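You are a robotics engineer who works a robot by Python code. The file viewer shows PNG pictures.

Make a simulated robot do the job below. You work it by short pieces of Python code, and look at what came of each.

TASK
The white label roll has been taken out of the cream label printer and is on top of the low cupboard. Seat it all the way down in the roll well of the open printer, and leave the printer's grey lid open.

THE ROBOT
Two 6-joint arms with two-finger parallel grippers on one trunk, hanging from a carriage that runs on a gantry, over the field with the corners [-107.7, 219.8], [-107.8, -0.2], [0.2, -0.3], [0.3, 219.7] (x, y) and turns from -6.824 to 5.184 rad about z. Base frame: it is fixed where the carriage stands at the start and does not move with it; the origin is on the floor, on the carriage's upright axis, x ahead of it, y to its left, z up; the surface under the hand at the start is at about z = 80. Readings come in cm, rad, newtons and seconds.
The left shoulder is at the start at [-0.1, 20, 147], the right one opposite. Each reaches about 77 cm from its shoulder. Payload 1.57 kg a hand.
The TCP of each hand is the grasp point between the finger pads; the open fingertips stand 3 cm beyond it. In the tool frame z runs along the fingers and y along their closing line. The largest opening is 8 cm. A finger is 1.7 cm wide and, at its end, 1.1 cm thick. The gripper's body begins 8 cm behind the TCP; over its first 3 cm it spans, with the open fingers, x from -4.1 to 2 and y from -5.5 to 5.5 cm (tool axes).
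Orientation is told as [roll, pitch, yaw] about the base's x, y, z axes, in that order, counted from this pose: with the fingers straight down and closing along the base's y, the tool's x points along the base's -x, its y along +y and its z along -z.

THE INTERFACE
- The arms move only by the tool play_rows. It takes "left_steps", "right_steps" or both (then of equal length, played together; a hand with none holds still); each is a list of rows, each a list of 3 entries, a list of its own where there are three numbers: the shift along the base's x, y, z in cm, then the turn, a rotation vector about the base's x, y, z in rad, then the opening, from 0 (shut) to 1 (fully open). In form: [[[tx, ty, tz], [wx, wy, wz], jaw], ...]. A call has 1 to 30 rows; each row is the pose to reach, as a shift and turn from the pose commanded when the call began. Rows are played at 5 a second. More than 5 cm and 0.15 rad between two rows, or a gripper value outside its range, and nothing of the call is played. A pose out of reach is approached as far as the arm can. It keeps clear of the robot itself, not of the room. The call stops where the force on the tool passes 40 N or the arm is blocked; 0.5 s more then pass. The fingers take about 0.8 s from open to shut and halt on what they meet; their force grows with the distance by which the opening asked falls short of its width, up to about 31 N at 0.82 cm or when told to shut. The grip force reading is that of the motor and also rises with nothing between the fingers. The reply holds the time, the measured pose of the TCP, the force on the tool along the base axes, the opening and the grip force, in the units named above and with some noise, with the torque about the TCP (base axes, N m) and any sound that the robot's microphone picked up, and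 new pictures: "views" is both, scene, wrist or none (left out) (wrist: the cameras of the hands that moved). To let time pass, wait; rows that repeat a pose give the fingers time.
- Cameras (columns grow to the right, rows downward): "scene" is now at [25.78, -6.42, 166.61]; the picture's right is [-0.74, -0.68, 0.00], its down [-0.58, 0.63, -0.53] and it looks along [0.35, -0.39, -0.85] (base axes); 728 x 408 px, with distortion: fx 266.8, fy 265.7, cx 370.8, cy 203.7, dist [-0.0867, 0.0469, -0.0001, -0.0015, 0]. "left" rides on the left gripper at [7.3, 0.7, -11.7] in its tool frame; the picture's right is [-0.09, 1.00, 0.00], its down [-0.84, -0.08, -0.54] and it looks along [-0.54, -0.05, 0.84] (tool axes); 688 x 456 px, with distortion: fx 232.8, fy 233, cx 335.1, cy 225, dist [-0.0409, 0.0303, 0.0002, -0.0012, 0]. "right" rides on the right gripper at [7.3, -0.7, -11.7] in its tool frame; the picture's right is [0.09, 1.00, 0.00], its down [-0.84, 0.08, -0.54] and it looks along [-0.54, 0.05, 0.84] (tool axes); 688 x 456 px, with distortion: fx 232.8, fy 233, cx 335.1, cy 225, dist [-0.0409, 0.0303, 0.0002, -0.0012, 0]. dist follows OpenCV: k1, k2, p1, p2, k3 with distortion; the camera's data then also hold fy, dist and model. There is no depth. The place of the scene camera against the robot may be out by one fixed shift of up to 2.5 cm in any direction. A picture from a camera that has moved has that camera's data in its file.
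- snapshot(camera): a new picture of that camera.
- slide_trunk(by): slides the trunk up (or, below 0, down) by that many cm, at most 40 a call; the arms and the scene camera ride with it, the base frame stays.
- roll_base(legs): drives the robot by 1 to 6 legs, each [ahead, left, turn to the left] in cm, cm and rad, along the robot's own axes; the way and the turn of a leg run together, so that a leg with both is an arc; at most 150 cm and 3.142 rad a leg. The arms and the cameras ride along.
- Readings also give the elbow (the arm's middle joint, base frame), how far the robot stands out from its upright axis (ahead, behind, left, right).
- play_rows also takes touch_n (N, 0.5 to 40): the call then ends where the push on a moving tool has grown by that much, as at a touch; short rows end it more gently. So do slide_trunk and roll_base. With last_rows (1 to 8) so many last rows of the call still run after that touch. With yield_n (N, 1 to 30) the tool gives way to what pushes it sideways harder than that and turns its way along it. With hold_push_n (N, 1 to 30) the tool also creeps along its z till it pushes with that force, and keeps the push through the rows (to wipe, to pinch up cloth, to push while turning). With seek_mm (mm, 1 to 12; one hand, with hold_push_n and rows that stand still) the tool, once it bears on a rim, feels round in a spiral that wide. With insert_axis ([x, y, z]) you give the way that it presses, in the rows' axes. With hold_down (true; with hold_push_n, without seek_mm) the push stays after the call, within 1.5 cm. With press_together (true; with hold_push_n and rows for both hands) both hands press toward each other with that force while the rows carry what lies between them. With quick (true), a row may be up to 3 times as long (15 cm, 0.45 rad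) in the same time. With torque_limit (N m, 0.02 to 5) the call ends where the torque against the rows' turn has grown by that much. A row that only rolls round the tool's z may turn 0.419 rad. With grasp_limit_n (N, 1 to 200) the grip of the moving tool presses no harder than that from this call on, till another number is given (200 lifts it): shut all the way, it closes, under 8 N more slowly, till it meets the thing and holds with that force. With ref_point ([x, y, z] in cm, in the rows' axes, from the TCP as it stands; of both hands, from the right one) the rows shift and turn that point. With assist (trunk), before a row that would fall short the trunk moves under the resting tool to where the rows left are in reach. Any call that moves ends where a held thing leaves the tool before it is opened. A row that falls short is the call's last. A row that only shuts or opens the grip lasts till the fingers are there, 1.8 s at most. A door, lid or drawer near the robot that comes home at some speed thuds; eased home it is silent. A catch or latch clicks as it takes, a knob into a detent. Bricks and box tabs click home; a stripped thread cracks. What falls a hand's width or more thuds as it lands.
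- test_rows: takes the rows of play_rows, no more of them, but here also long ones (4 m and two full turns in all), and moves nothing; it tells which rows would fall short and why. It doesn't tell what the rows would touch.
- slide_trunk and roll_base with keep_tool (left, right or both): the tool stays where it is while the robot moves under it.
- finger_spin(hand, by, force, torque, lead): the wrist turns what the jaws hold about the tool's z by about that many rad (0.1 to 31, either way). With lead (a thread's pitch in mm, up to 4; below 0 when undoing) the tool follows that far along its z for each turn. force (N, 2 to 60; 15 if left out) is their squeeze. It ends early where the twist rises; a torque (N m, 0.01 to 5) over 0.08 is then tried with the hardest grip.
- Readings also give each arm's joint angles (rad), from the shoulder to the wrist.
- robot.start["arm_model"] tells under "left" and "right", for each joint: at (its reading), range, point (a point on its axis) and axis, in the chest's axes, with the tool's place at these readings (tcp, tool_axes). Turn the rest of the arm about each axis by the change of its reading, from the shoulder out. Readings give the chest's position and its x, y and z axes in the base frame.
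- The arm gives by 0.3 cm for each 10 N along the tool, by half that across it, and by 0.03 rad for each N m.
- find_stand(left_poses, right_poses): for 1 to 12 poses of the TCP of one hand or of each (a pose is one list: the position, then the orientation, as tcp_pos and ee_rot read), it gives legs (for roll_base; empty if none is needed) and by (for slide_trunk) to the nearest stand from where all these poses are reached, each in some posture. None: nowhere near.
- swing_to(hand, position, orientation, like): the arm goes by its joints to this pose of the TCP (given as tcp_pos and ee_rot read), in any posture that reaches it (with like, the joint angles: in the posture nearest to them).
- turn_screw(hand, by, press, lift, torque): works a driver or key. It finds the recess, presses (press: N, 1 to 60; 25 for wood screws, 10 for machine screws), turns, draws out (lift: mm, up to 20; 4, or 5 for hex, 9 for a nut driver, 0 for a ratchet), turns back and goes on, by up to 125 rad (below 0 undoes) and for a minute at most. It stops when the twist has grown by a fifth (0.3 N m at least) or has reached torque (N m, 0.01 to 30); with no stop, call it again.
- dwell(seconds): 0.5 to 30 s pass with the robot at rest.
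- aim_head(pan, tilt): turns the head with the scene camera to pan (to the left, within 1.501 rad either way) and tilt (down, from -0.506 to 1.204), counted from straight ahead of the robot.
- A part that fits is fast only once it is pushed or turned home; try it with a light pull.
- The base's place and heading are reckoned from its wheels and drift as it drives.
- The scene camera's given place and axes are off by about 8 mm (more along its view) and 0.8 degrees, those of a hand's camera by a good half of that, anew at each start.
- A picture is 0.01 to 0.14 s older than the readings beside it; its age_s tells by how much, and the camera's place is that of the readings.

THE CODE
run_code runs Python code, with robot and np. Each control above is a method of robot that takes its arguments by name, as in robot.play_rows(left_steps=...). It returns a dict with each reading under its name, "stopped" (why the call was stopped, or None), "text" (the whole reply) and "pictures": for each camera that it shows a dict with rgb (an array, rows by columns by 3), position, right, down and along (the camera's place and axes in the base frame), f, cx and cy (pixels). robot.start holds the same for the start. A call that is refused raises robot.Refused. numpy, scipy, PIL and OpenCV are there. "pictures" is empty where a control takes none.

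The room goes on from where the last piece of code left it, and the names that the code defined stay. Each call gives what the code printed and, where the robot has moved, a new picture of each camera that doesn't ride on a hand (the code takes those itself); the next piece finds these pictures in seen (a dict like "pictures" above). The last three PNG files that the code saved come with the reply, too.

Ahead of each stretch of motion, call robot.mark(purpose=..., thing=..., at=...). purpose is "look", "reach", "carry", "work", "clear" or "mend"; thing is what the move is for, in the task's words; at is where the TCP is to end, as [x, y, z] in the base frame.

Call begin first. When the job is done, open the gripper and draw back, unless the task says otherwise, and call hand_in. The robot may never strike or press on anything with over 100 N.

Request:
begin()

```text
The code runs in /workdir/runs/start0.
clock: 0.0
left_tcp_pos: [51.91, 19.92, 109.25]
left_ee_rot: [0.001, -1.0, 0.001]
left_contact_force: [0.3, 0.1, 0.3]
left_wrist_torque: [0.0, 0.02, -0.01]
left_grip_width: 8.0
left_finger_force: 0.2
left_joint angles: [0.0, 0.211, 0.0, 1.644, 0.0, -0.857, 0.0]
left_elbow: [9.48, 20.11, 118.05]
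right_tcp_pos: [52.04, -20.04, 112.1]
right_ee_rot: [0.0, -1.002, 0.0]
right_contact_force: [0.4, 0.3, 0.2]
right_wrist_torque: [0.01, -0.01, -0.03]
right_grip_width: 8.02
right_finger_force: 0.1
right_joint angles: [0.0, 0.229, 0.0, 1.735, 0.0, -0.958, 0.0]
right_elbow: [9.92, -20.04, 118.03]
trunk travel left (down, up): [-54.9, 8.7]
robot x, y, heading: [0.08, 0.03, -0.001]
stands out: [55.1, 9.4, 26.3, 26.3]
chest position: [-0.1, 0.08, 147.01]
chest axes: [[1.0, 0.0, 0.0], [0.0, 1.0, 0.0], [0.0, 0.0, 1.0]]
head pan, tilt: [-0.829, 1.018]
at 0 s; pictures: scene
```

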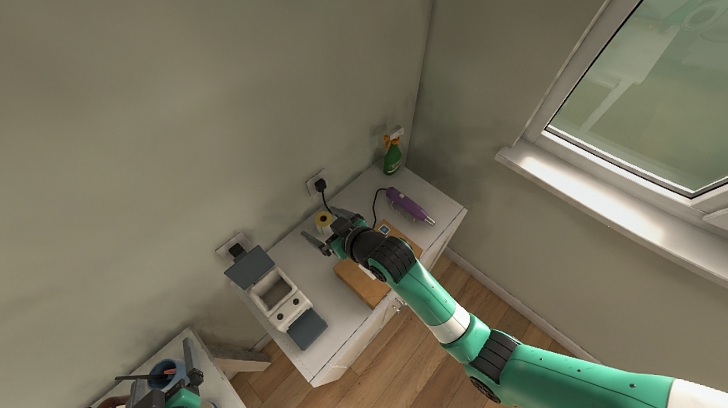

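```python
from PIL import Image
import cv2
print(robot.start.keys())
print(robot.start['arm_model'])
def save(p,name,s=1,crop=None):
    im=Image.fromarray(p['rgb'])
    if crop: im=im.crop(crop)
    if s!=1: im=im.resize((int(im.width*s),int(im.height*s)),Image.LANCZOS)
    im.save(name)
P={}
for c in ['scene','left','right']:
    r=robot.snapshot(camera=c)
    p=r['pictures'][c]; P[c+'0']=p
    print({k:v for k,v in p.items() if k!='rgb'})
save(P['scene0'],'s.png',4,(200,120,480,400))
save(P['left0'],'l.png',2)
save(P['right0'],'r.png',2)
```

```text
dict_keys(['stopped', 'text', 'clock', 'left_tcp_pos', 'left_ee_rot', 'left_contact_force', 'left_wrist_torque', 'left_grip_width', 'left_finger_force', 'left_joint angles', 'left_elbow', 'right_tcp_pos', 'right_ee_rot', 'right_contact_force', 'right_wrist_torque', 'right_grip_width', 'right_finger_force', 'right_joint angles', 'right_elbow', 'trunk travel left (down, up)', 'robot x, y, heading', 'stands out', 'chest position', 'chest axes', 'head pan, tilt', 'pictures', 'arm_model'])
{'left': {'at': [0.0, 0.21188, 0.0, 1.64445, 0.0, -0.85643, -0.00017], 'range': [[-1.8675, 1.8675], [-1.15192, 2.16421], [0.0, 0.0], [0.03491, 2.56563], [-2.86234, 2.86234], [-0.95993, 2.00713], [-3.00197, 3.00197]], 'point': [[0.0, 19.96, 9.52], [0.0, 19.96, 0.0], [1.91, 19.96, -8.88], [9.64, 19.96, -28.91], [17.8, 19.96, -30.0], [33.14, 19.96, -25.49], [39.03, 19.96, -29.28]], 'axis': [[0.0, 0.0, 1.0], [0.0001, -1.0, 0.0], [0.0, 0.0, 0.0], [0.0001, -1.0, 0.0], [-0.9595, 0.0, -0.2816], [0.0, -1.0, 0.0], [-0.8414, 0.0, 0.5403]], 'slides': [False, False, False, False, False, False, False], 'tcp': [52.07, 19.96, -37.65], 'tool_axes': [[-0.5403, 0.0001, -0.8414], [0.0, 1.0, 0.0001], [0.8414, 0.0, -0.5403]]}, 'right': {'at': [0.0, 0.22811, 0.0,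 1.73451, -0.00017, -0.95836, 0.00017], 'range': [[-1.8675, 1.8675], [-1.15192, 2.16421], [0.0, 0.0], [0.03491, 2.56563], [-2.86234, 2.86234], [-0.95993, 2.00713], [-3.00197, 3.00197]], 'point': [[0.0, -19.96, 9.52], [0.0, -19.96, 0.0], [2.06, -19.96, -8.85], [10.11, -19.96, -28.75], [18.33, -19.96, -28.96], [33.11, -19.96, -22.86], [39.02, -19.96, -26.61]], 'axis': [[0.0, 0.0, -1.0], [0.0, -1.0, 0.0], [0.0, 0.0, 0.0], [0.0, -1.0, 0.0], [0.9242, 0.0, 0.3819], [-0.0001, -1.0, 0.0002], [0.8438, -0.0002, -0.5367]], 'slides': [False, False, False, False, False, False, False], 'tcp': [52.1, -19.96, -34.93], 'tool_axes': [[-0.5367, 0.0001, -0.8438], [0.0002, 1.0, 0.0], [0.8438, -0.0002, -0.5367]]}}
{'position': array([ 25.78,  -6.42, 166.61]), 'right': array([-0.7371, -0.6758,  0.    ]), 'down': array([-0.5752,  0.6273, -0.5251]), 'along': array([ 0.3548, -0.387 , -0.8511]), 'f': 266.8, 'cx': 370.8, 'cy': 203.7, 'fy': 265.7, 'dist': array([-0.0867,  0.0469, -0.0001, -0.0015,  0.    ]), 'model': 'radial', 'age_s': 0.029}
{'position': array([ 38.01,  20.37, 109.48]), 'right': array([0.0498, 0.9956, 0.0788]), 'down': array([-0.0035, -0.0787,  0.9969]), 'along': array([ 9.988e-01, -5.000e-02, -5.000e-04]), 'f': 232.8, 'cx': 335.1, 'cy': 225.0, 'fy': 233.0, 'dist': array([-0.0409,  0.0303,  0.0002, -0.0012,  0.    ]), 'model': 'radial', 'age_s': 0.04}
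{'position': array([ 38.02, -20.74, 112.17]), 'right': array([-0.0499,  0.9956, -0.0799]), 'down': array([-0.0071,  0.0796,  0.9968]), 'along': array([0.9988, 0.0504, 0.0031]), 'f': 232.8, 'cx': 335.1, 'cy': 225.0, 'fy': 233.0, 'dist': array([-0.0409,  0.0303,  0.0002, -0.0012,  0.    ]), 'model': 'radial', 'age_s': 0.051}
at 0 s; pictures: s.png, l.png, r.png
```

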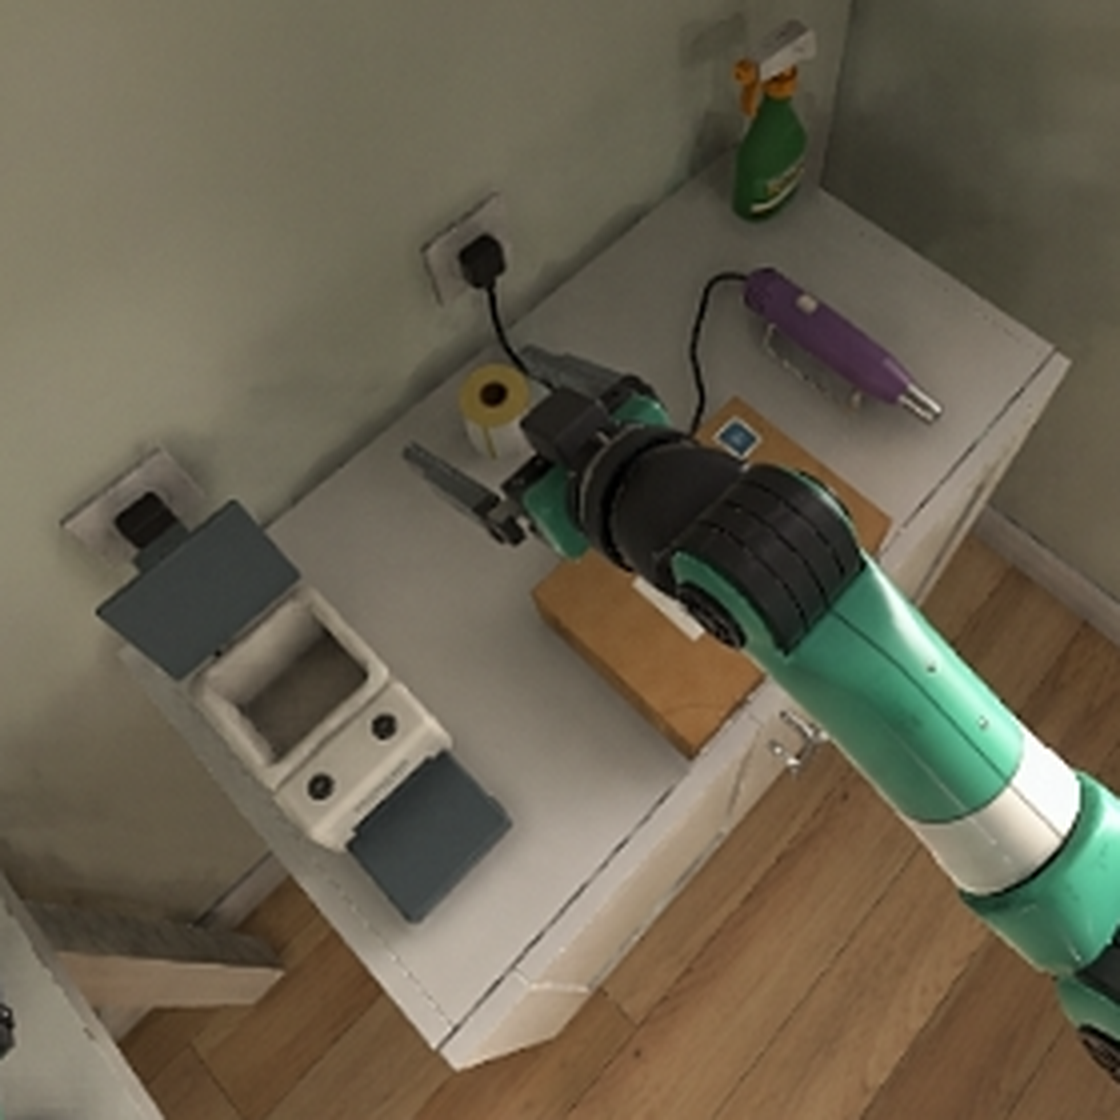

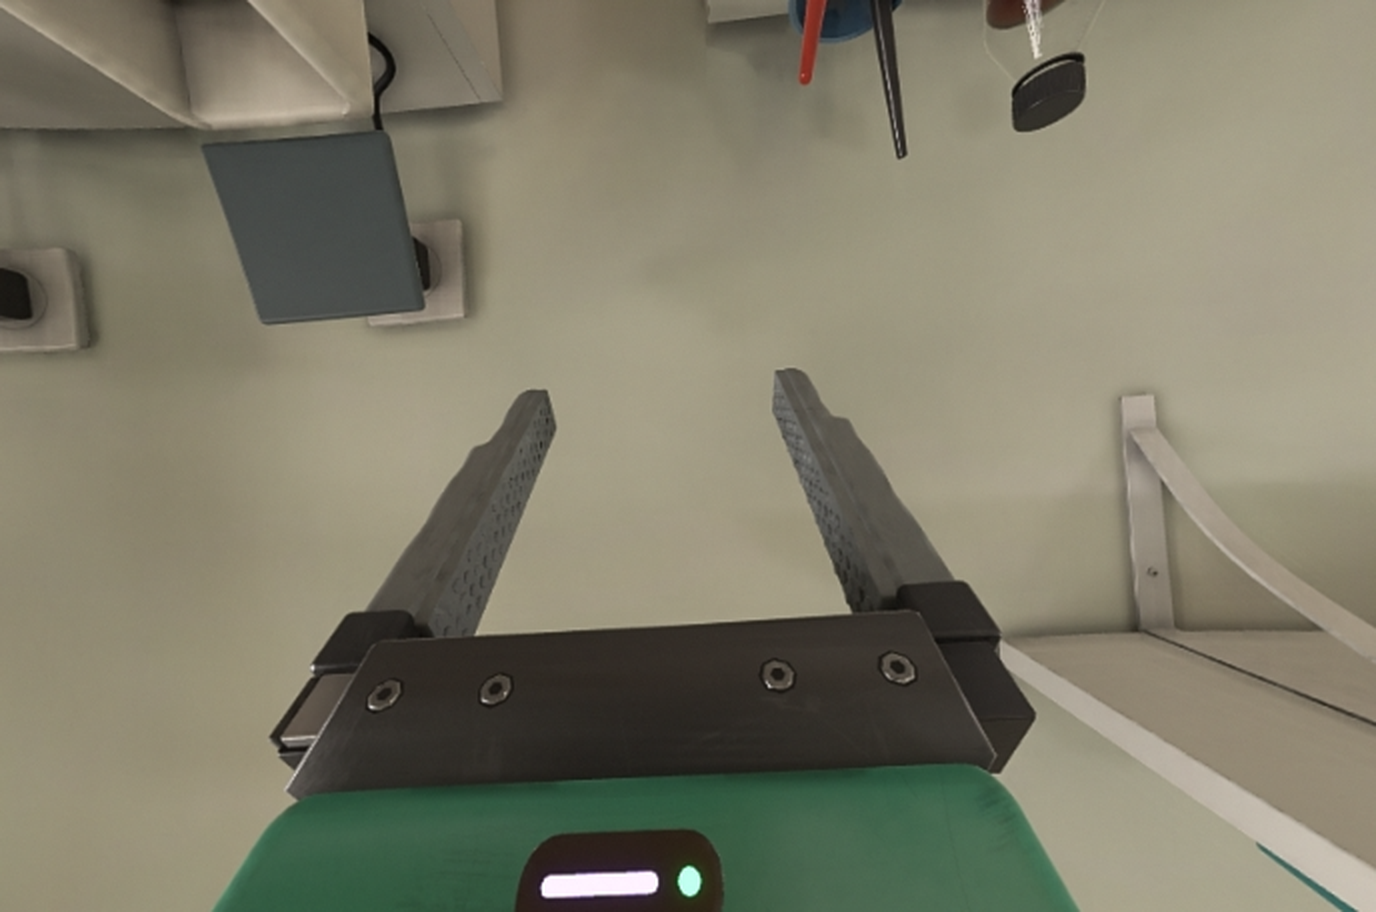

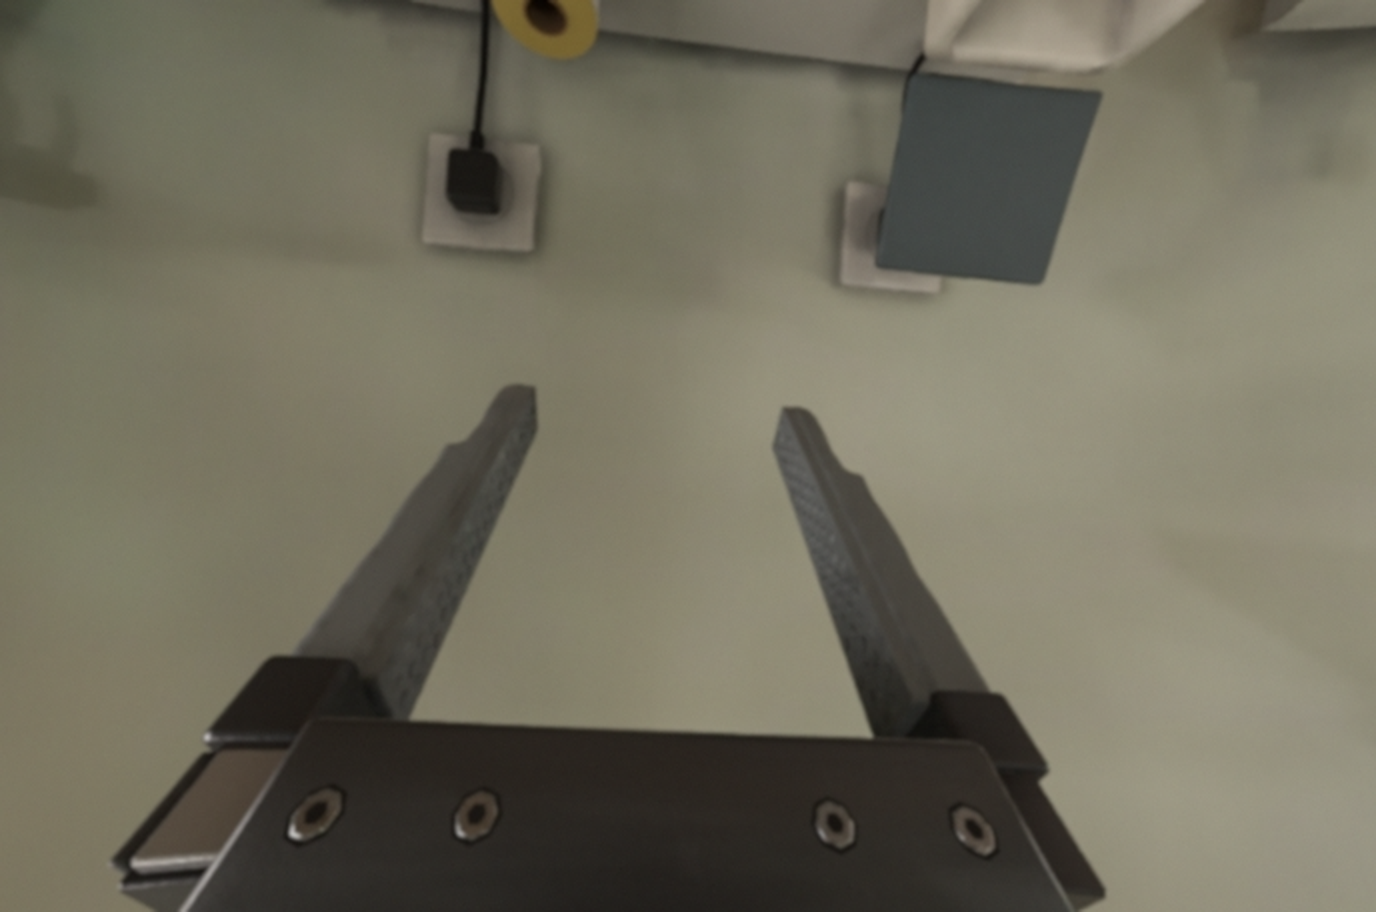

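```python
def ray(p,u,v):
    K=np.array([[p['f'],0,p['cx']],[0,p.get('fy',p['f']),p['cy']],[0,0,1]])
    n=cv2.undistortPointsIter(np.array([[[u,v]]],float),K,np.array(p['dist']),None,None,(3,100,1e-9))[0,0]
    d=n[0]*np.array(p['right'])+n[1]*np.array(p['down'])+np.array(p['along'])
    return np.array(p['position'],float),d/np.linalg.norm(d)
def onz(p,u,v,z):
    o,d=ray(p,u,v); return o+d*(z-o[2])/d[2]
def tri(*obs):
    A=np.zeros((3,3));b=np.zeros(3);R=[]
    for p,u,v in obs:
        o,d=ray(p,u,v);M=np.eye(3)-np.outer(d,d);A+=M;b+=M@o;R.append((o,M))
    X=np.linalg.solve(A,b)
    return X.round(2),[round(float(np.linalg.norm(M@(X-o))),2) for o,M in R]
def proj(p,X):
    X=np.atleast_2d(np.array(X,float))-p['position']
    C=np.stack([X@p['right'],X@p['down'],X@p['along']],1)
    K=np.array([[p['f'],0,p['cx']],[0,p.get('fy',p['f']),p['cy']],[0,0,1]])
    return cv2.projectPoints(C,np.zeros(3),np.zeros(3),K,np.array(p['dist']))[0][:,0]
from PIL import ImageDraw
def zoom(p,name,box,s,step=10,gain=1.0,pts=None):
    a=np.clip(p['rgb'].astype(float)*gain,0,255).astype(np.uint8)
    im=Image.fromarray(a).crop(box); im=im.resize((im.width*s,im.height*s),Image.BICUBIC)
    d=ImageDraw.Draw(im)
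    for u in range((box[0]//step+1)*step,box[2],step):
        x=(u-box[0]+.5)*s; d.line([(x,0),(x,8)],fill='yellow'); d.text((x+2,8),str(u),fill='yellow')
    for v in range((box[1]//step+1)*step,box[3],step):
        y=(v-box[1]+.5)*s; d.line([(0,y),(8,y)],fill='yellow'); d.text((10,y-4),str(v),fill='yellow')
    if pts is not None:
        for u,v in pts:
            x=(u-box[0]+.5)*s;y=(v-box[1]+.5)*s; d.ellipse([x-1.5,y-1.5,x+1.5,y+1.5],fill='red')
    im.save(name)
def avg(c,n=6):
    ps=[robot.snapshot(camera=c)['pictures'][c] for i in range(n)]
    p=dict(ps[-1]); p['rgb']=np.mean([q['rgb'] for q in ps],0).round().astype(np.uint8)
    for k in ['position','right','down','along']: p[k]=np.mean([q[k] for q in ps],0)
    return p
for c in ['scene','left','right']: P[c+'0']=avg(c,4)
zoom(P['scene0'],'s.png',(210,225,340,360),8,gain=1.3)
zoom(P['scene0'],'s2.png',(295,195,355,255),14,gain=1.3)
zoom(P['right0'],'r.png',(200,0,620,160),3,20,gain=1.3)
```

```text
at 0 s; pictures: s.png, s2.png, r.png
```

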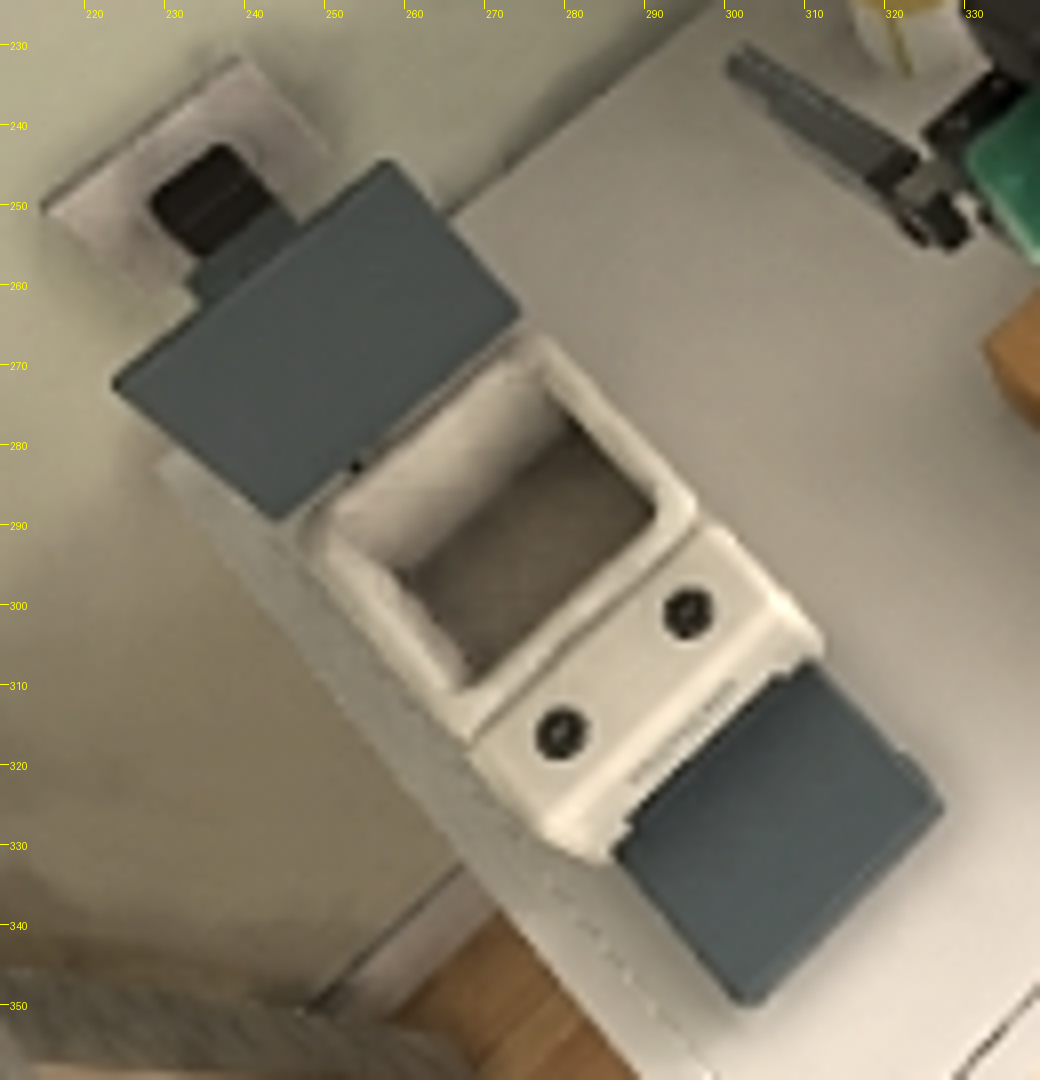

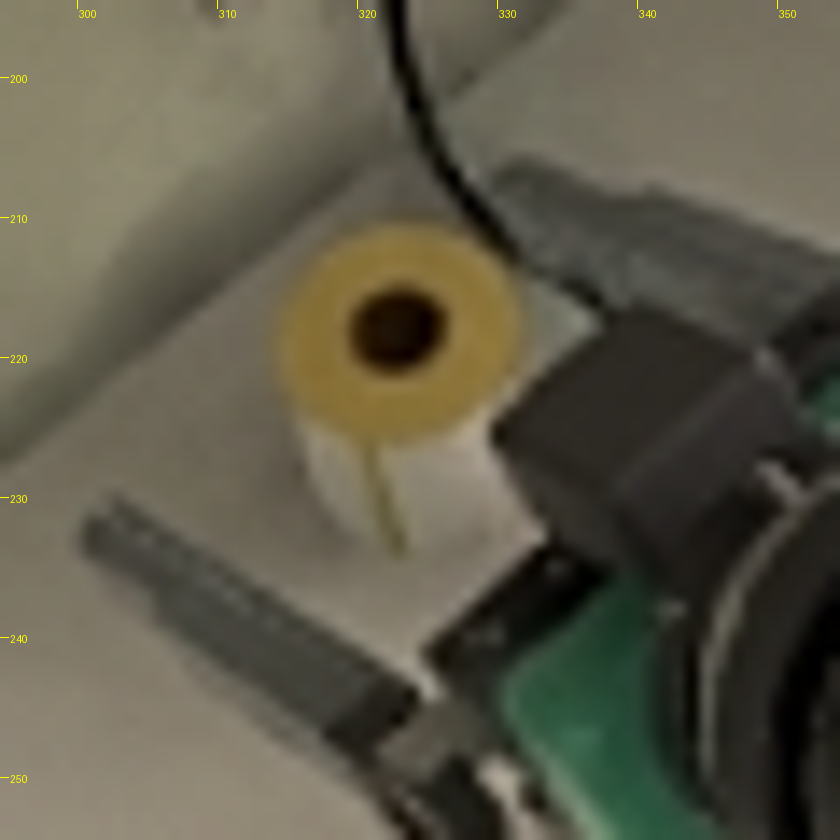

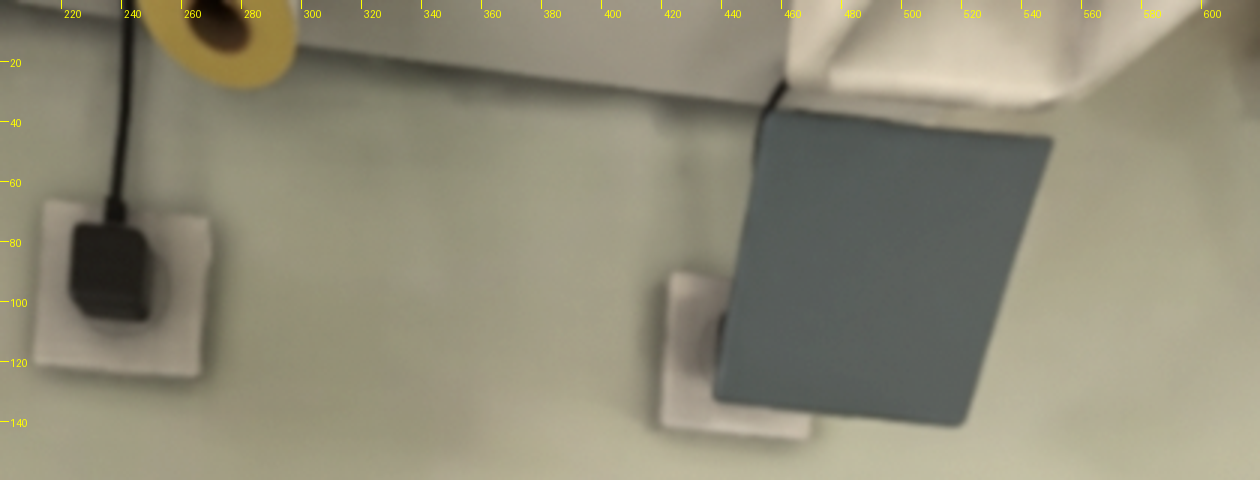

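```python
S,L,R=P['scene0'],P['left0'],P['right0']
print('roll top',tri((S,322.9,218),(R,272.5,6.5)))
print('lid hinge right',tri((L,100.5,72.5),(R,454.5,35.5)),tri((S,274.5,263.5),(L,100.5,72.5),(R,454.5,35.5)))
print('lid hinge left',tri((L,193,65.5),(R,550.5,46)),tri((S,244,289.5),(L,193,65.5),(R,550.5,46)))
print('lid top right',tri((L,130,161.5),(R,438,133)),tri((S,258,244.5),(L,130,161.5),(R,438,133)))
print('lid top left',tri((L,211,155),(R,520.5,142)),tri((S,223.5,272.5),(L,211,155),(R,520.5,142)))
print('socket1 top right',tri((L,184,163),(R,420,141.5)),tri((S,239.5,231.5),(L,184,163),(R,420,141.5)))
print('socket1 top left',tri((L,232,159),(R,469,146)),tri((S,215,250.5),(L,232,159),(R,469,146)))
print('cupb back left',tri((S,229,282.5),(L,250,50)))
for z in [76,78,80]:
    print(z,[onz(S,u,v,z).round(1) for u,v in [(229,282.5),(314.5,387.5),(467.5,210),(323.3,234.3),(303,350.5),(327.5,325)]])
zoom(L,'l.png',(0,0,280,180),5,20,gain=1.3)
zoom(S,'s.png',(260,110,480,330),5,20,gain=1.3)
```

```text
roll top (array([ 68.27, -28.74,  84.75]), [0.74, 0.74])
lid hinge right (array([64.33, -7.24, 89.19]), [0.11, 0.11]) (array([64.6 , -6.82, 89.21]), [0.78, 0.45, 0.45])
lid hinge left (array([64.07,  3.98, 89.54]), [0.07, 0.07]) (array([64.51,  4.29, 89.51]), [0.7, 0.47, 0.34])
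lid top right (array([66.79, -7.07, 99.29]), [0.2, 0.2]) (array([67.19, -6.8 , 99.31]), [0.61, 0.58, 0.09])
lid top left (array([66.59,  3.91, 99.47]), [0.13, 0.13]) (array([67.1 ,  4.16, 99.5 ]), [0.62, 0.57, 0.14])
socket1 top right (array([75.41, -5.95, 97.26]), [0.17, 0.17]) (array([75.88, -5.61, 97.28]), [0.73, 0.63, 0.15])
socket1 top left (array([75.25,  2.41, 97.32]), [0.05, 0.05]) (array([75.86,  2.69, 97.32]), [0.64, 0.55, 0.19])
cupb back left (array([74.5 ,  7.67, 80.85]), [0.68, 0.68])
76 [array([77.9,  9. , 76. ]), array([33.4,  9. , 76. ]), array([ 33.2, -71.5,  76. ]), array([ 67.5, -25.7,  76. ]), array([43.2,  5. , 76. ]), array([43.1, -5.1, 76. ])]
78 [array([76.7,  8.6, 78. ]), array([33.2,  8.7, 78. ]), array([ 33., -70.,  78.]), array([ 66.6, -25.3,  78. ]), array([42.8,  4.7, 78. ]), array([42.7, -5.1, 78. ])]
80 [array([75.6,  8.3, 80. ]), array([33.1,  8.3, 80. ]), array([ 32.8, -68.6,  80. ]), array([ 65.7, -24.8,  80. ]), array([42.4,  4.5, 80. ]), array([42.3, -5.2, 80. ])]
at 0 s; pictures: l.png, s.png
```

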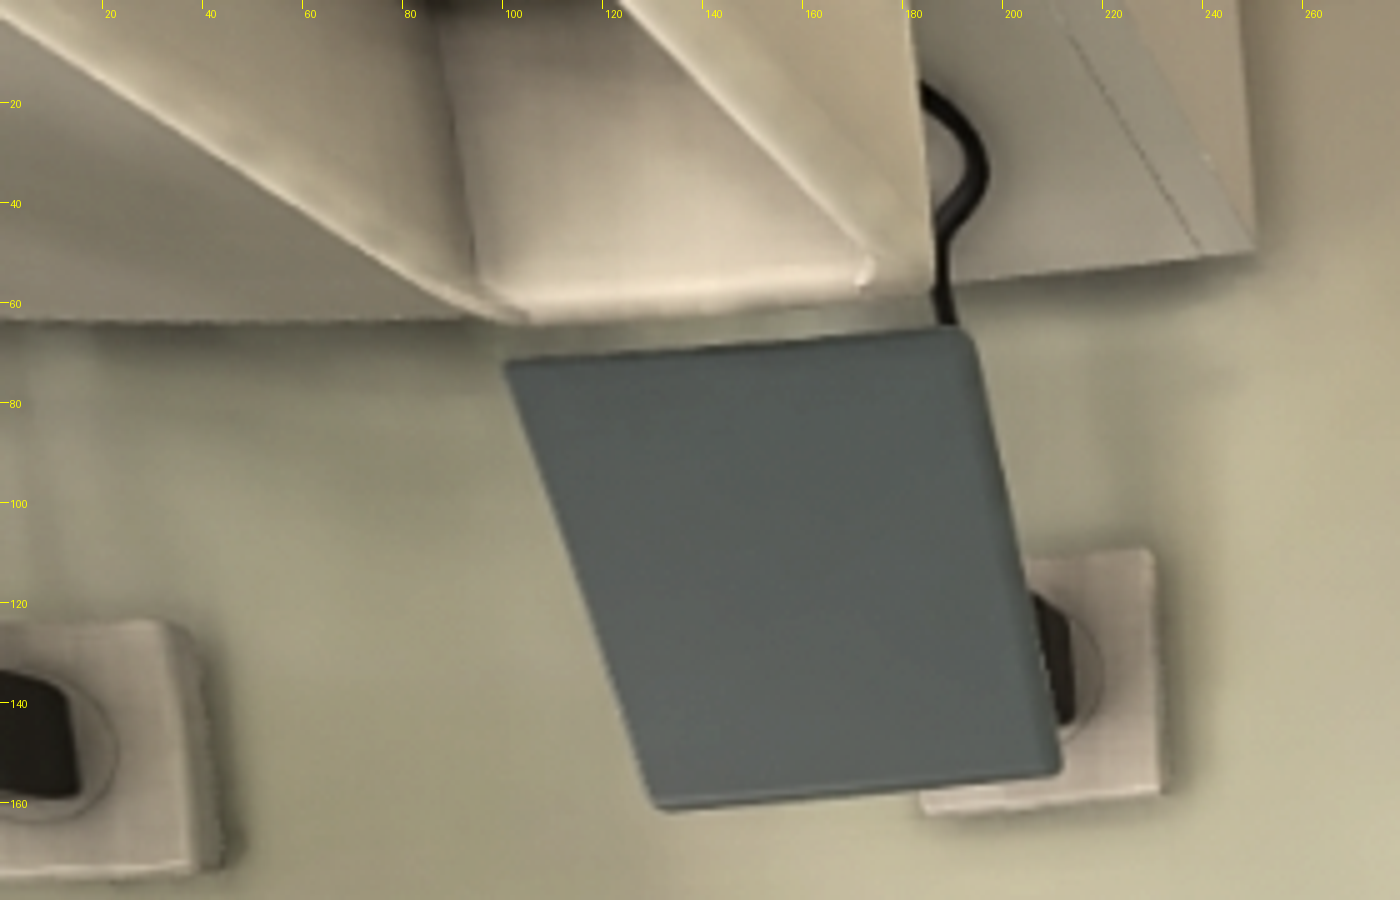

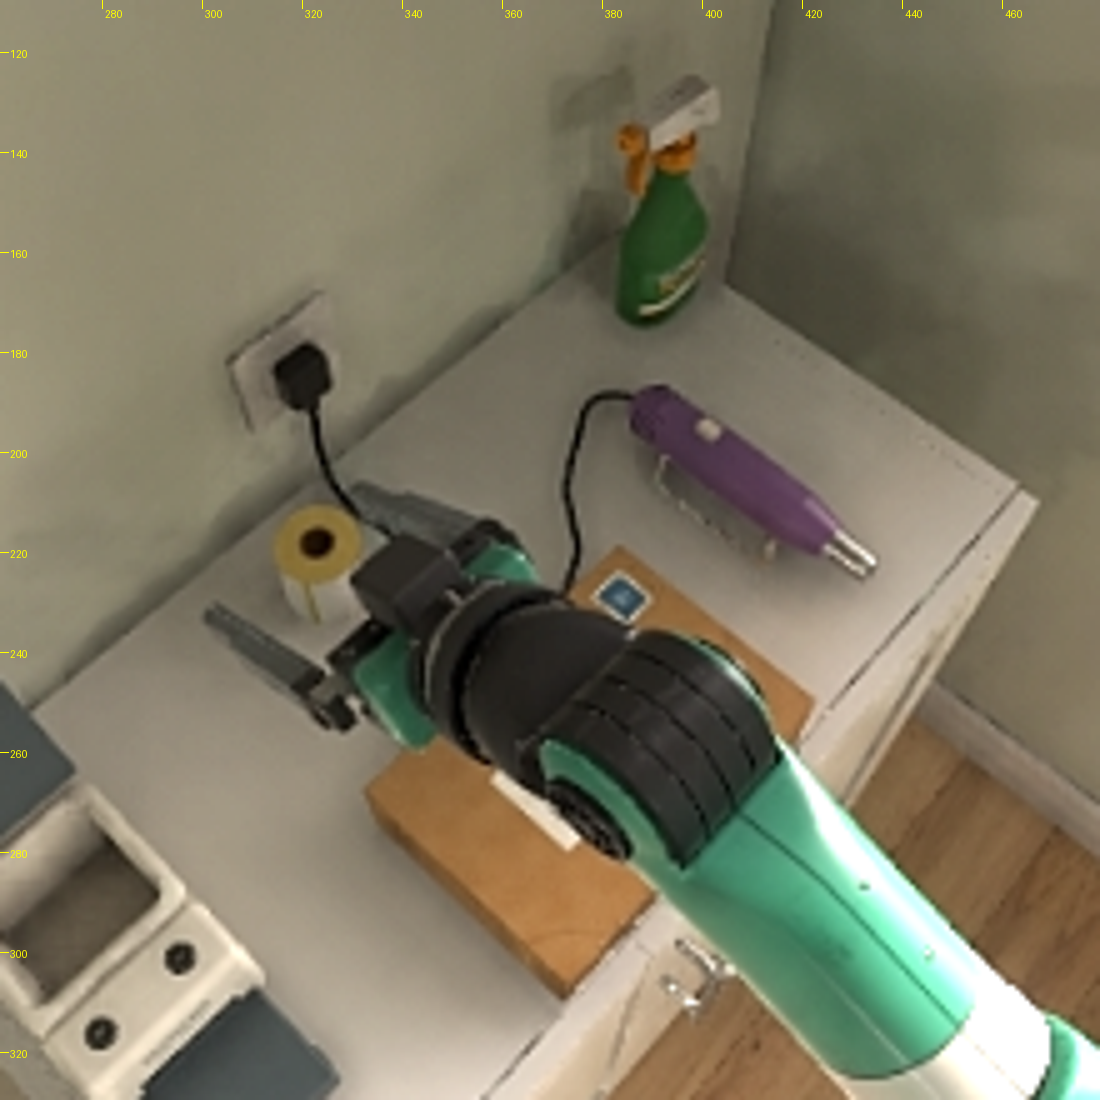

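```python
def onx(p,u,v,x):
    o,d=ray(p,u,v); return o+d*(x-o[0])/d[0]
def ony(p,u,v,y):
    o,d=ray(p,u,v); return o+d*(y-o[1])/d[1]
print('inner back right top',tri((L,96,58),(R,476,26)))
print('inner back left top',tri((L,172,54),(R,549,31)))
for z in [88,88.5]:
    print(z,'inner',[onz(S,u,v,z).round(1) for u,v in [(276.5,269.5),(251.5,290.5),(268,311),(292,288.5)]])
    print(z,'outer',[onz(S,u,v,z).round(1) for u,v in [(276,265),(247,291),(267.5,317),(297.5,288)]])
for x in [62.5,63,63.5,64]:
    print(x,'floor back',onx(S,280.5,276,x).round(1),onx(S,259,296,x).round(1), onx(L,88,0,x).round(1))
for z in [84.5,85,85.5,86]:
    print(z,[onz(S,u,v,z).round(1) for u,v in [(322.9,218),(314.2,219.5),(331.7,216.8),(323.5,210.3),(322,226)]],onz(R,272.5,6.5,z).round(1),onz(R,298.5,12,z).round(1),onz(R,281,28.5,z).round(1))
print('parcel',[onz(S,u,v,84).round(1) for u,v in [(333,268),(384,218.5),(422,249.5)]],onz(S,372.5,309,80).round(1),onz(S,335,274,80).round(1))
zoom(S,'s.png',(240,258,305,322),15,5,gain=1.6)
zoom(R,'r.png',(440,0,620,70),7,10,gain=1.2)
```

```text
inner back right top (array([62.75, -5.7 , 89.08]), [0.08, 0.08])
inner back left top (array([62.9 ,  2.48, 88.98]), [0.04, 0.04])
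88 inner [array([63.7, -5.4, 88. ]), array([64. ,  3.6, 88. ]), array([55.8,  3.7, 88. ]), array([55.7, -5. , 88. ])]
88 outer [array([65. , -6.2, 88. ]), array([64.9,  4.6, 88. ]), array([54.6,  4.8, 88. ]), array([54.7, -6.2, 88. ])]
88.5 inner [array([63.5, -5.4, 88.5]), array([63.8,  3.6, 88.5]), array([55.6,  3.7, 88.5]), array([55.6, -5. , 88.5])]
88.5 outer [array([64.7, -6.2, 88.5]), array([64.6,  4.6, 88.5]), array([54.4,  4.7, 88.5]), array([54.5, -6.2, 88.5])]
62.5 floor back [62.5 -5.  85.1] [62.5  3.4 84.8] [62.5 -5.3 83.4]
63 floor back [63.  -4.9 84. ] [63.   3.5 83.7] [63.  -5.8 82.9]
63.5 floor back [63.5 -4.9 82.9] [63.5  3.7 82.6] [63.5 -6.3 82.4]
64 floor back [64.  -4.9 81.8] [64.   3.8 81.5] [64.  -6.8 81.8]
84.5 [array([ 68.4, -28. ,  84.5]), array([ 70.2, -25.6,  84.5]), array([ 66.5, -30.5,  84.5]), array([ 70.6, -30.3,  84.5]), array([ 66.3, -25.7,  84.5])] [ 68.7 -29.6  84.5] [ 68.9 -26.3  84.5] [ 71.9 -29.1  84.5]
85 [array([ 68.1, -27.9,  85. ]), array([ 69.9, -25.4,  85. ]), array([ 66.2, -30.3,  85. ]), array([ 70.3, -30.2,  85. ]), array([ 66. , -25.6,  85. ])] [ 68.1 -29.4  85. ] [ 68.4 -26.2  85. ] [ 71.3 -29.   85. ]
85.5 [array([ 67.9, -27.8,  85.5]), array([ 69.7, -25.3,  85.5]), array([ 66. , -30.2,  85.5]), array([ 70. , -30. ,  85.5]), array([ 65.8, -25.5,  85.5])] [ 67.5 -29.3  85.5] [ 67.8 -26.1  85.5] [ 70.7 -28.8  85.5]
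86 [array([ 67.6, -27.6,  86. ]), array([ 69.4, -25.2,  86. ]), array([ 65.7, -30. ,  86. ]), array([ 69.8, -29.9,  86. ]), array([ 65.5, -25.4,  86. ])] [ 67.  -29.1  86. ] [ 67.2 -26.   86. ] [ 70.1 -28.7  86. ]
parcel [array([ 52.8, -18.1,  84. ]), array([ 52.6, -42.6,  84. ]), array([ 35.7, -42.3,  84. ])] [ 35.5 -17.8  80. ] [ 52.1 -17.7  80. ]
at 0 s; pictures: s.png, r.png
```

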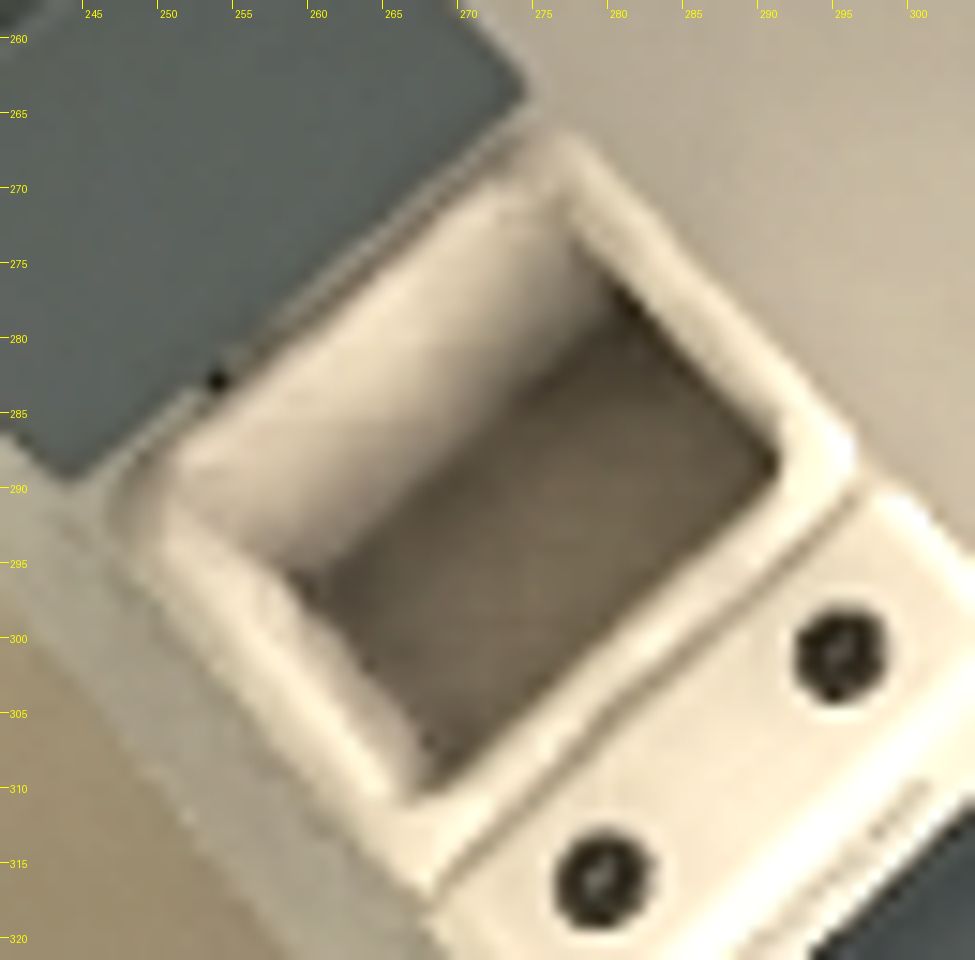

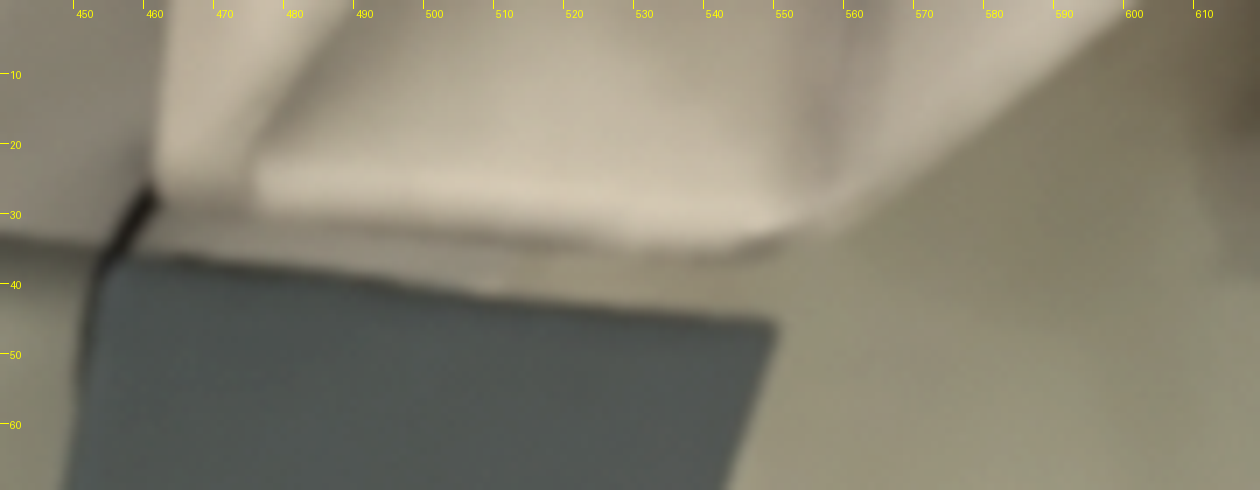

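```python
print(robot.find_stand(right_poses=[[68,-28.5,86,0,-0.35,-0.4],[59,-1.5,89.5,0,-0.35,0.75]]))
robot.mark(purpose='look',thing='room for turning beside the low cupboard',at=[52,-20,112.1])
r=robot.aim_head(pan=0.45,tilt=1.05)
print(r['text'])
P['scene1']=avg('scene',4)
save(P['scene1'],'s.png',2)
```

```text
{'stopped': None, 'text': 'legs: None\nby: None', 'legs': None, 'by': None, 'pictures': {}}
clock: 1.9
left_tcp_pos: [51.91, 19.92, 109.25]
left_ee_rot: [0.001, -1.0, 0.001]
left_contact_force: [0.0, 0.4, 0.0]
left_wrist_torque: [-0.02, 0.01, -0.02]
left_grip_width: 8.0
left_finger_force: 0.1
left_joint angles: [0.0, 0.211, 0.0, 1.644, 0.0, -0.857, 0.0]
left_elbow: [9.48, 20.11, 118.05]
right_tcp_pos: [52.04, -20.04, 112.1]
right_ee_rot: [0.0, -1.002, 0.0]
right_contact_force: [-0.4, 0.0, 1.2]
right_wrist_torque: [-0.01, -0.02, -0.01]
right_grip_width: 8.02
right_finger_force: 0.1
right_joint angles: [0.0, 0.229, 0.0, 1.735, 0.0, -0.958, 0.0]
right_elbow: [9.92, -20.04, 118.03]
trunk travel left (down, up): [-54.9, 8.7]
robot x, y, heading: [0.08, 0.03, -0.001]
stands out: [55.1, 9.4, 26.3, 26.3]
chest position: [-0.1, 0.08, 147.01]
chest axes: [[1.0, 0.0, 0.0], [0.0, 1.0, 0.0], [0.0, 0.0, 1.0]]
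head pan, tilt: [0.449, 1.049]
at 2 s; pictures: scene, s.png
```

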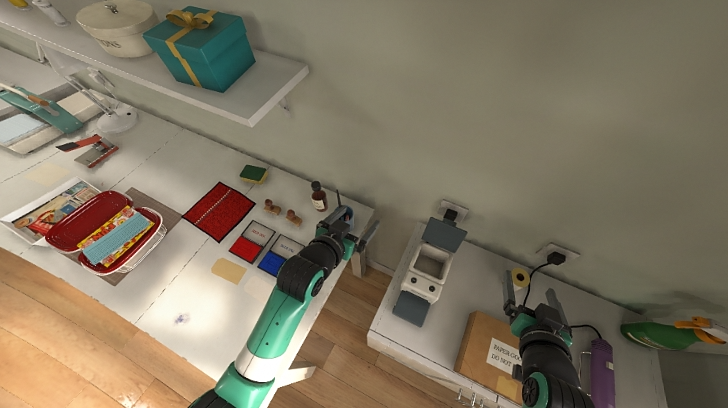

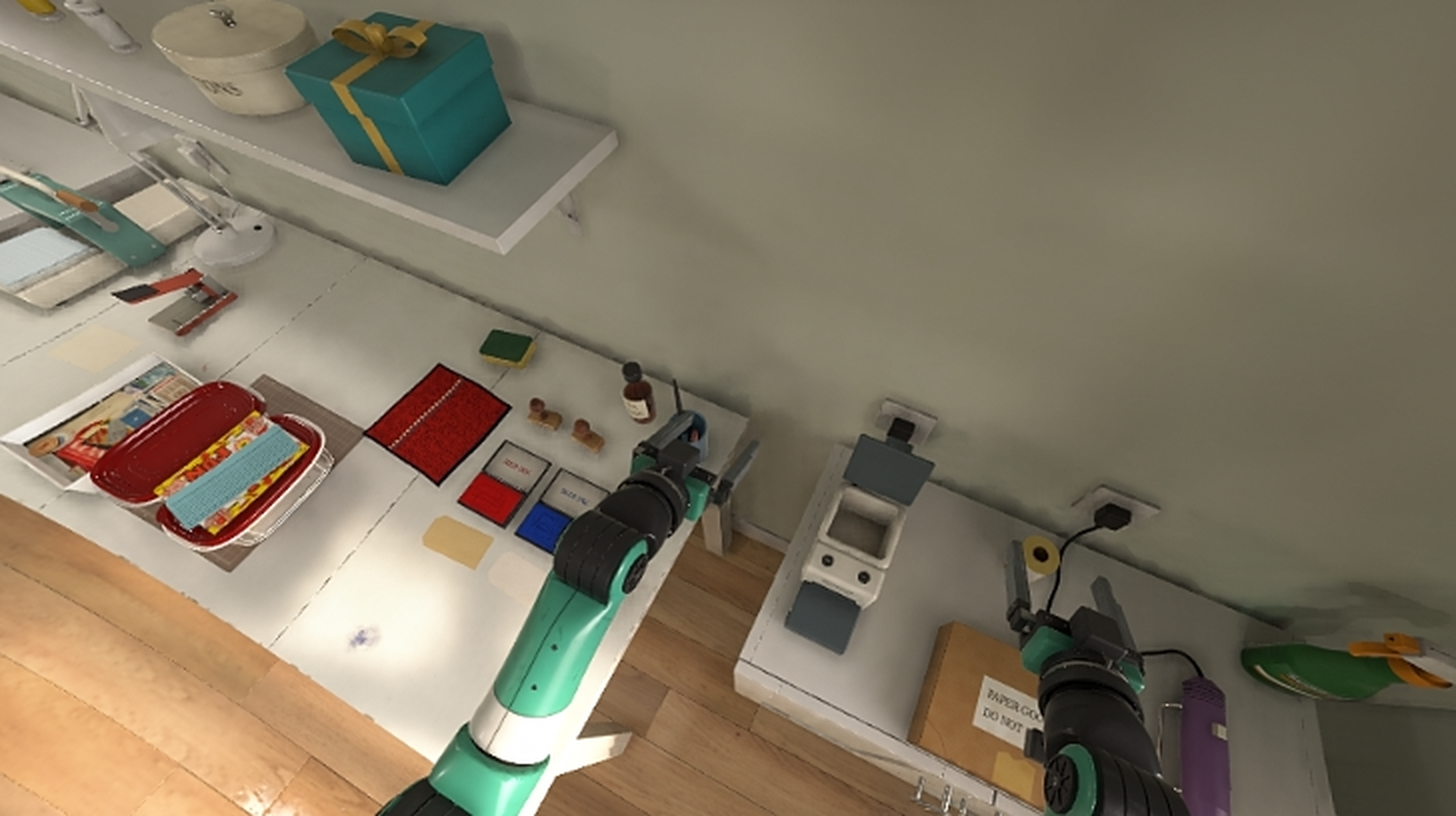

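```python
from scipy.spatial.transform import Rotation as Rot
from scipy.optimize import least_squares
S1=P['scene1']
print('table',[onz(S1,u,v,80).round(1) for u,v in [(374,209),(0,247),(213,388),(161,213),(88,276)]])
am=robot.start['arm_model']['right']
IDX=[0,1,3,4,5,6]
lo=np.array([am['range'][i][0] for i in IDX]);hi=np.array([am['range'][i][1] for i in IDX])
q_at=np.array([am['at'][i] for i in IDX])
AX=[np.array(am['axis'][i])/np.linalg.norm(am['axis'][i]) for i in IDX];PT=[np.array(am['point'][i]) for i in IDX]
def rod(a,t):
    K=np.array([[0,-a[2],a[1]],[a[2],0,-a[0]],[-a[1],a[0],0]]);return np.eye(3)+np.sin(t)*K+(1-np.cos(t))*K@K
def fk(q,h,cz,full=False):
    Rm=rod([0,0,1],h);t=np.array([0,0,cz],float);pts=[]
    for a,p,d in zip(AX,PT,q-q_at):
        pts.append(Rm@p+t);Q=rod(a,d);t=t+Rm@(p-Q@p);Rm=Rm@Q
    X=Rm@np.array(am['tcp'])+t;T=Rm@np.array(am['tool_axes']).T
    return (X,T,pts) if full else (X,T)
R0=np.diag([-1.,1,-1])
def ee2R(e): return Rot.from_euler('xyz',e).as_matrix()@R0
def R2ee(M): return Rot.from_matrix(M@R0.T).as_euler('xyz')
def ik(X,T,h,cz,q0=None):
    def f(q):
        x,t=fk(q,h,cz);return np.r_[x-X,30*Rot.from_matrix(t@T.T).as_rotvec()]
    if q0 is None:q0=np.array([h+0.3,0.8,0.8,0,-0.8,0])
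    s=least_squares(f,np.clip(q0,lo+1e-4,hi-1e-4),bounds=(lo,hi))
    return s.x,np.linalg.norm(s.fun)
print(fk(q_at,0,147)[0],R2ee(fk(q_at,0,147)[1]))
for h in [0.6,0.8,1.0,1.15]:
    sh=20*np.array([np.sin(h),-np.cos(h)]);yaw=np.arctan2(-28.8-sh[1],68-sh[0])
    for tl in [0.25,0.3,0.35,0.4,0.45,0.5]:
        ok=[]
        for cz in range(116,142,2):
            q,e=ik(np.array([67.6,-28.7,86.3]),ee2R([0,-tl,yaw]),h,cz)
            if e<0.05: ok.append(cz)
        print(h,round(yaw,2),tl,ok)
zoom(S1,'s.png',(385,195,480,330),8,10,gain=1.4)
zoom(S1,'s2.png',(490,235,590,320),10,10,gain=1.6)
```

```text
table [array([70.6, 23.1, 80. ]), array([  2.7, 130.6,  80. ]), array([ 0.7, 38.7, 80. ]), array([34.1, 94.9, 80. ]), array([ 6.6, 97.5, 80. ])]
[ 52.1  -19.96 112.07] [-2.13897327e-05 -1.00428953e+00 -1.93161835e-04]
0.6 -0.21 0.25 []
0.6 -0.21 0.3 []
0.6 -0.21 0.35 [128]
0.6 -0.21 0.4 [130]
0.6 -0.21 0.45 [132]
0.6 -0.21 0.5 [132]
0.8 -0.27 0.25 []
0.8 -0.27 0.3 []
0.8 -0.27 0.35 []
0.8 -0.27 0.4 [134]
0.8 -0.27 0.45 [134, 136]
0.8 -0.27 0.5 [134, 136]
1.0 -0.34 0.25 [132]
1.0 -0.34 0.3 []
1.0 -0.34 0.35 []
1.0 -0.34 0.4 [136]
1.0 -0.34 0.45 [136, 138]
1.0 -0.34 0.5 [136, 138]
1.15 -0.39 0.25 []
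1.15 -0.39 0.3 []
1.15 -0.39 0.35 [136]
1.15 -0.39 0.4 [136]
1.15 -0.39 0.45 [136, 138]
1.15 -0.39 0.5 [136, 138]
at 2 s; pictures: s.png, s2.png
```

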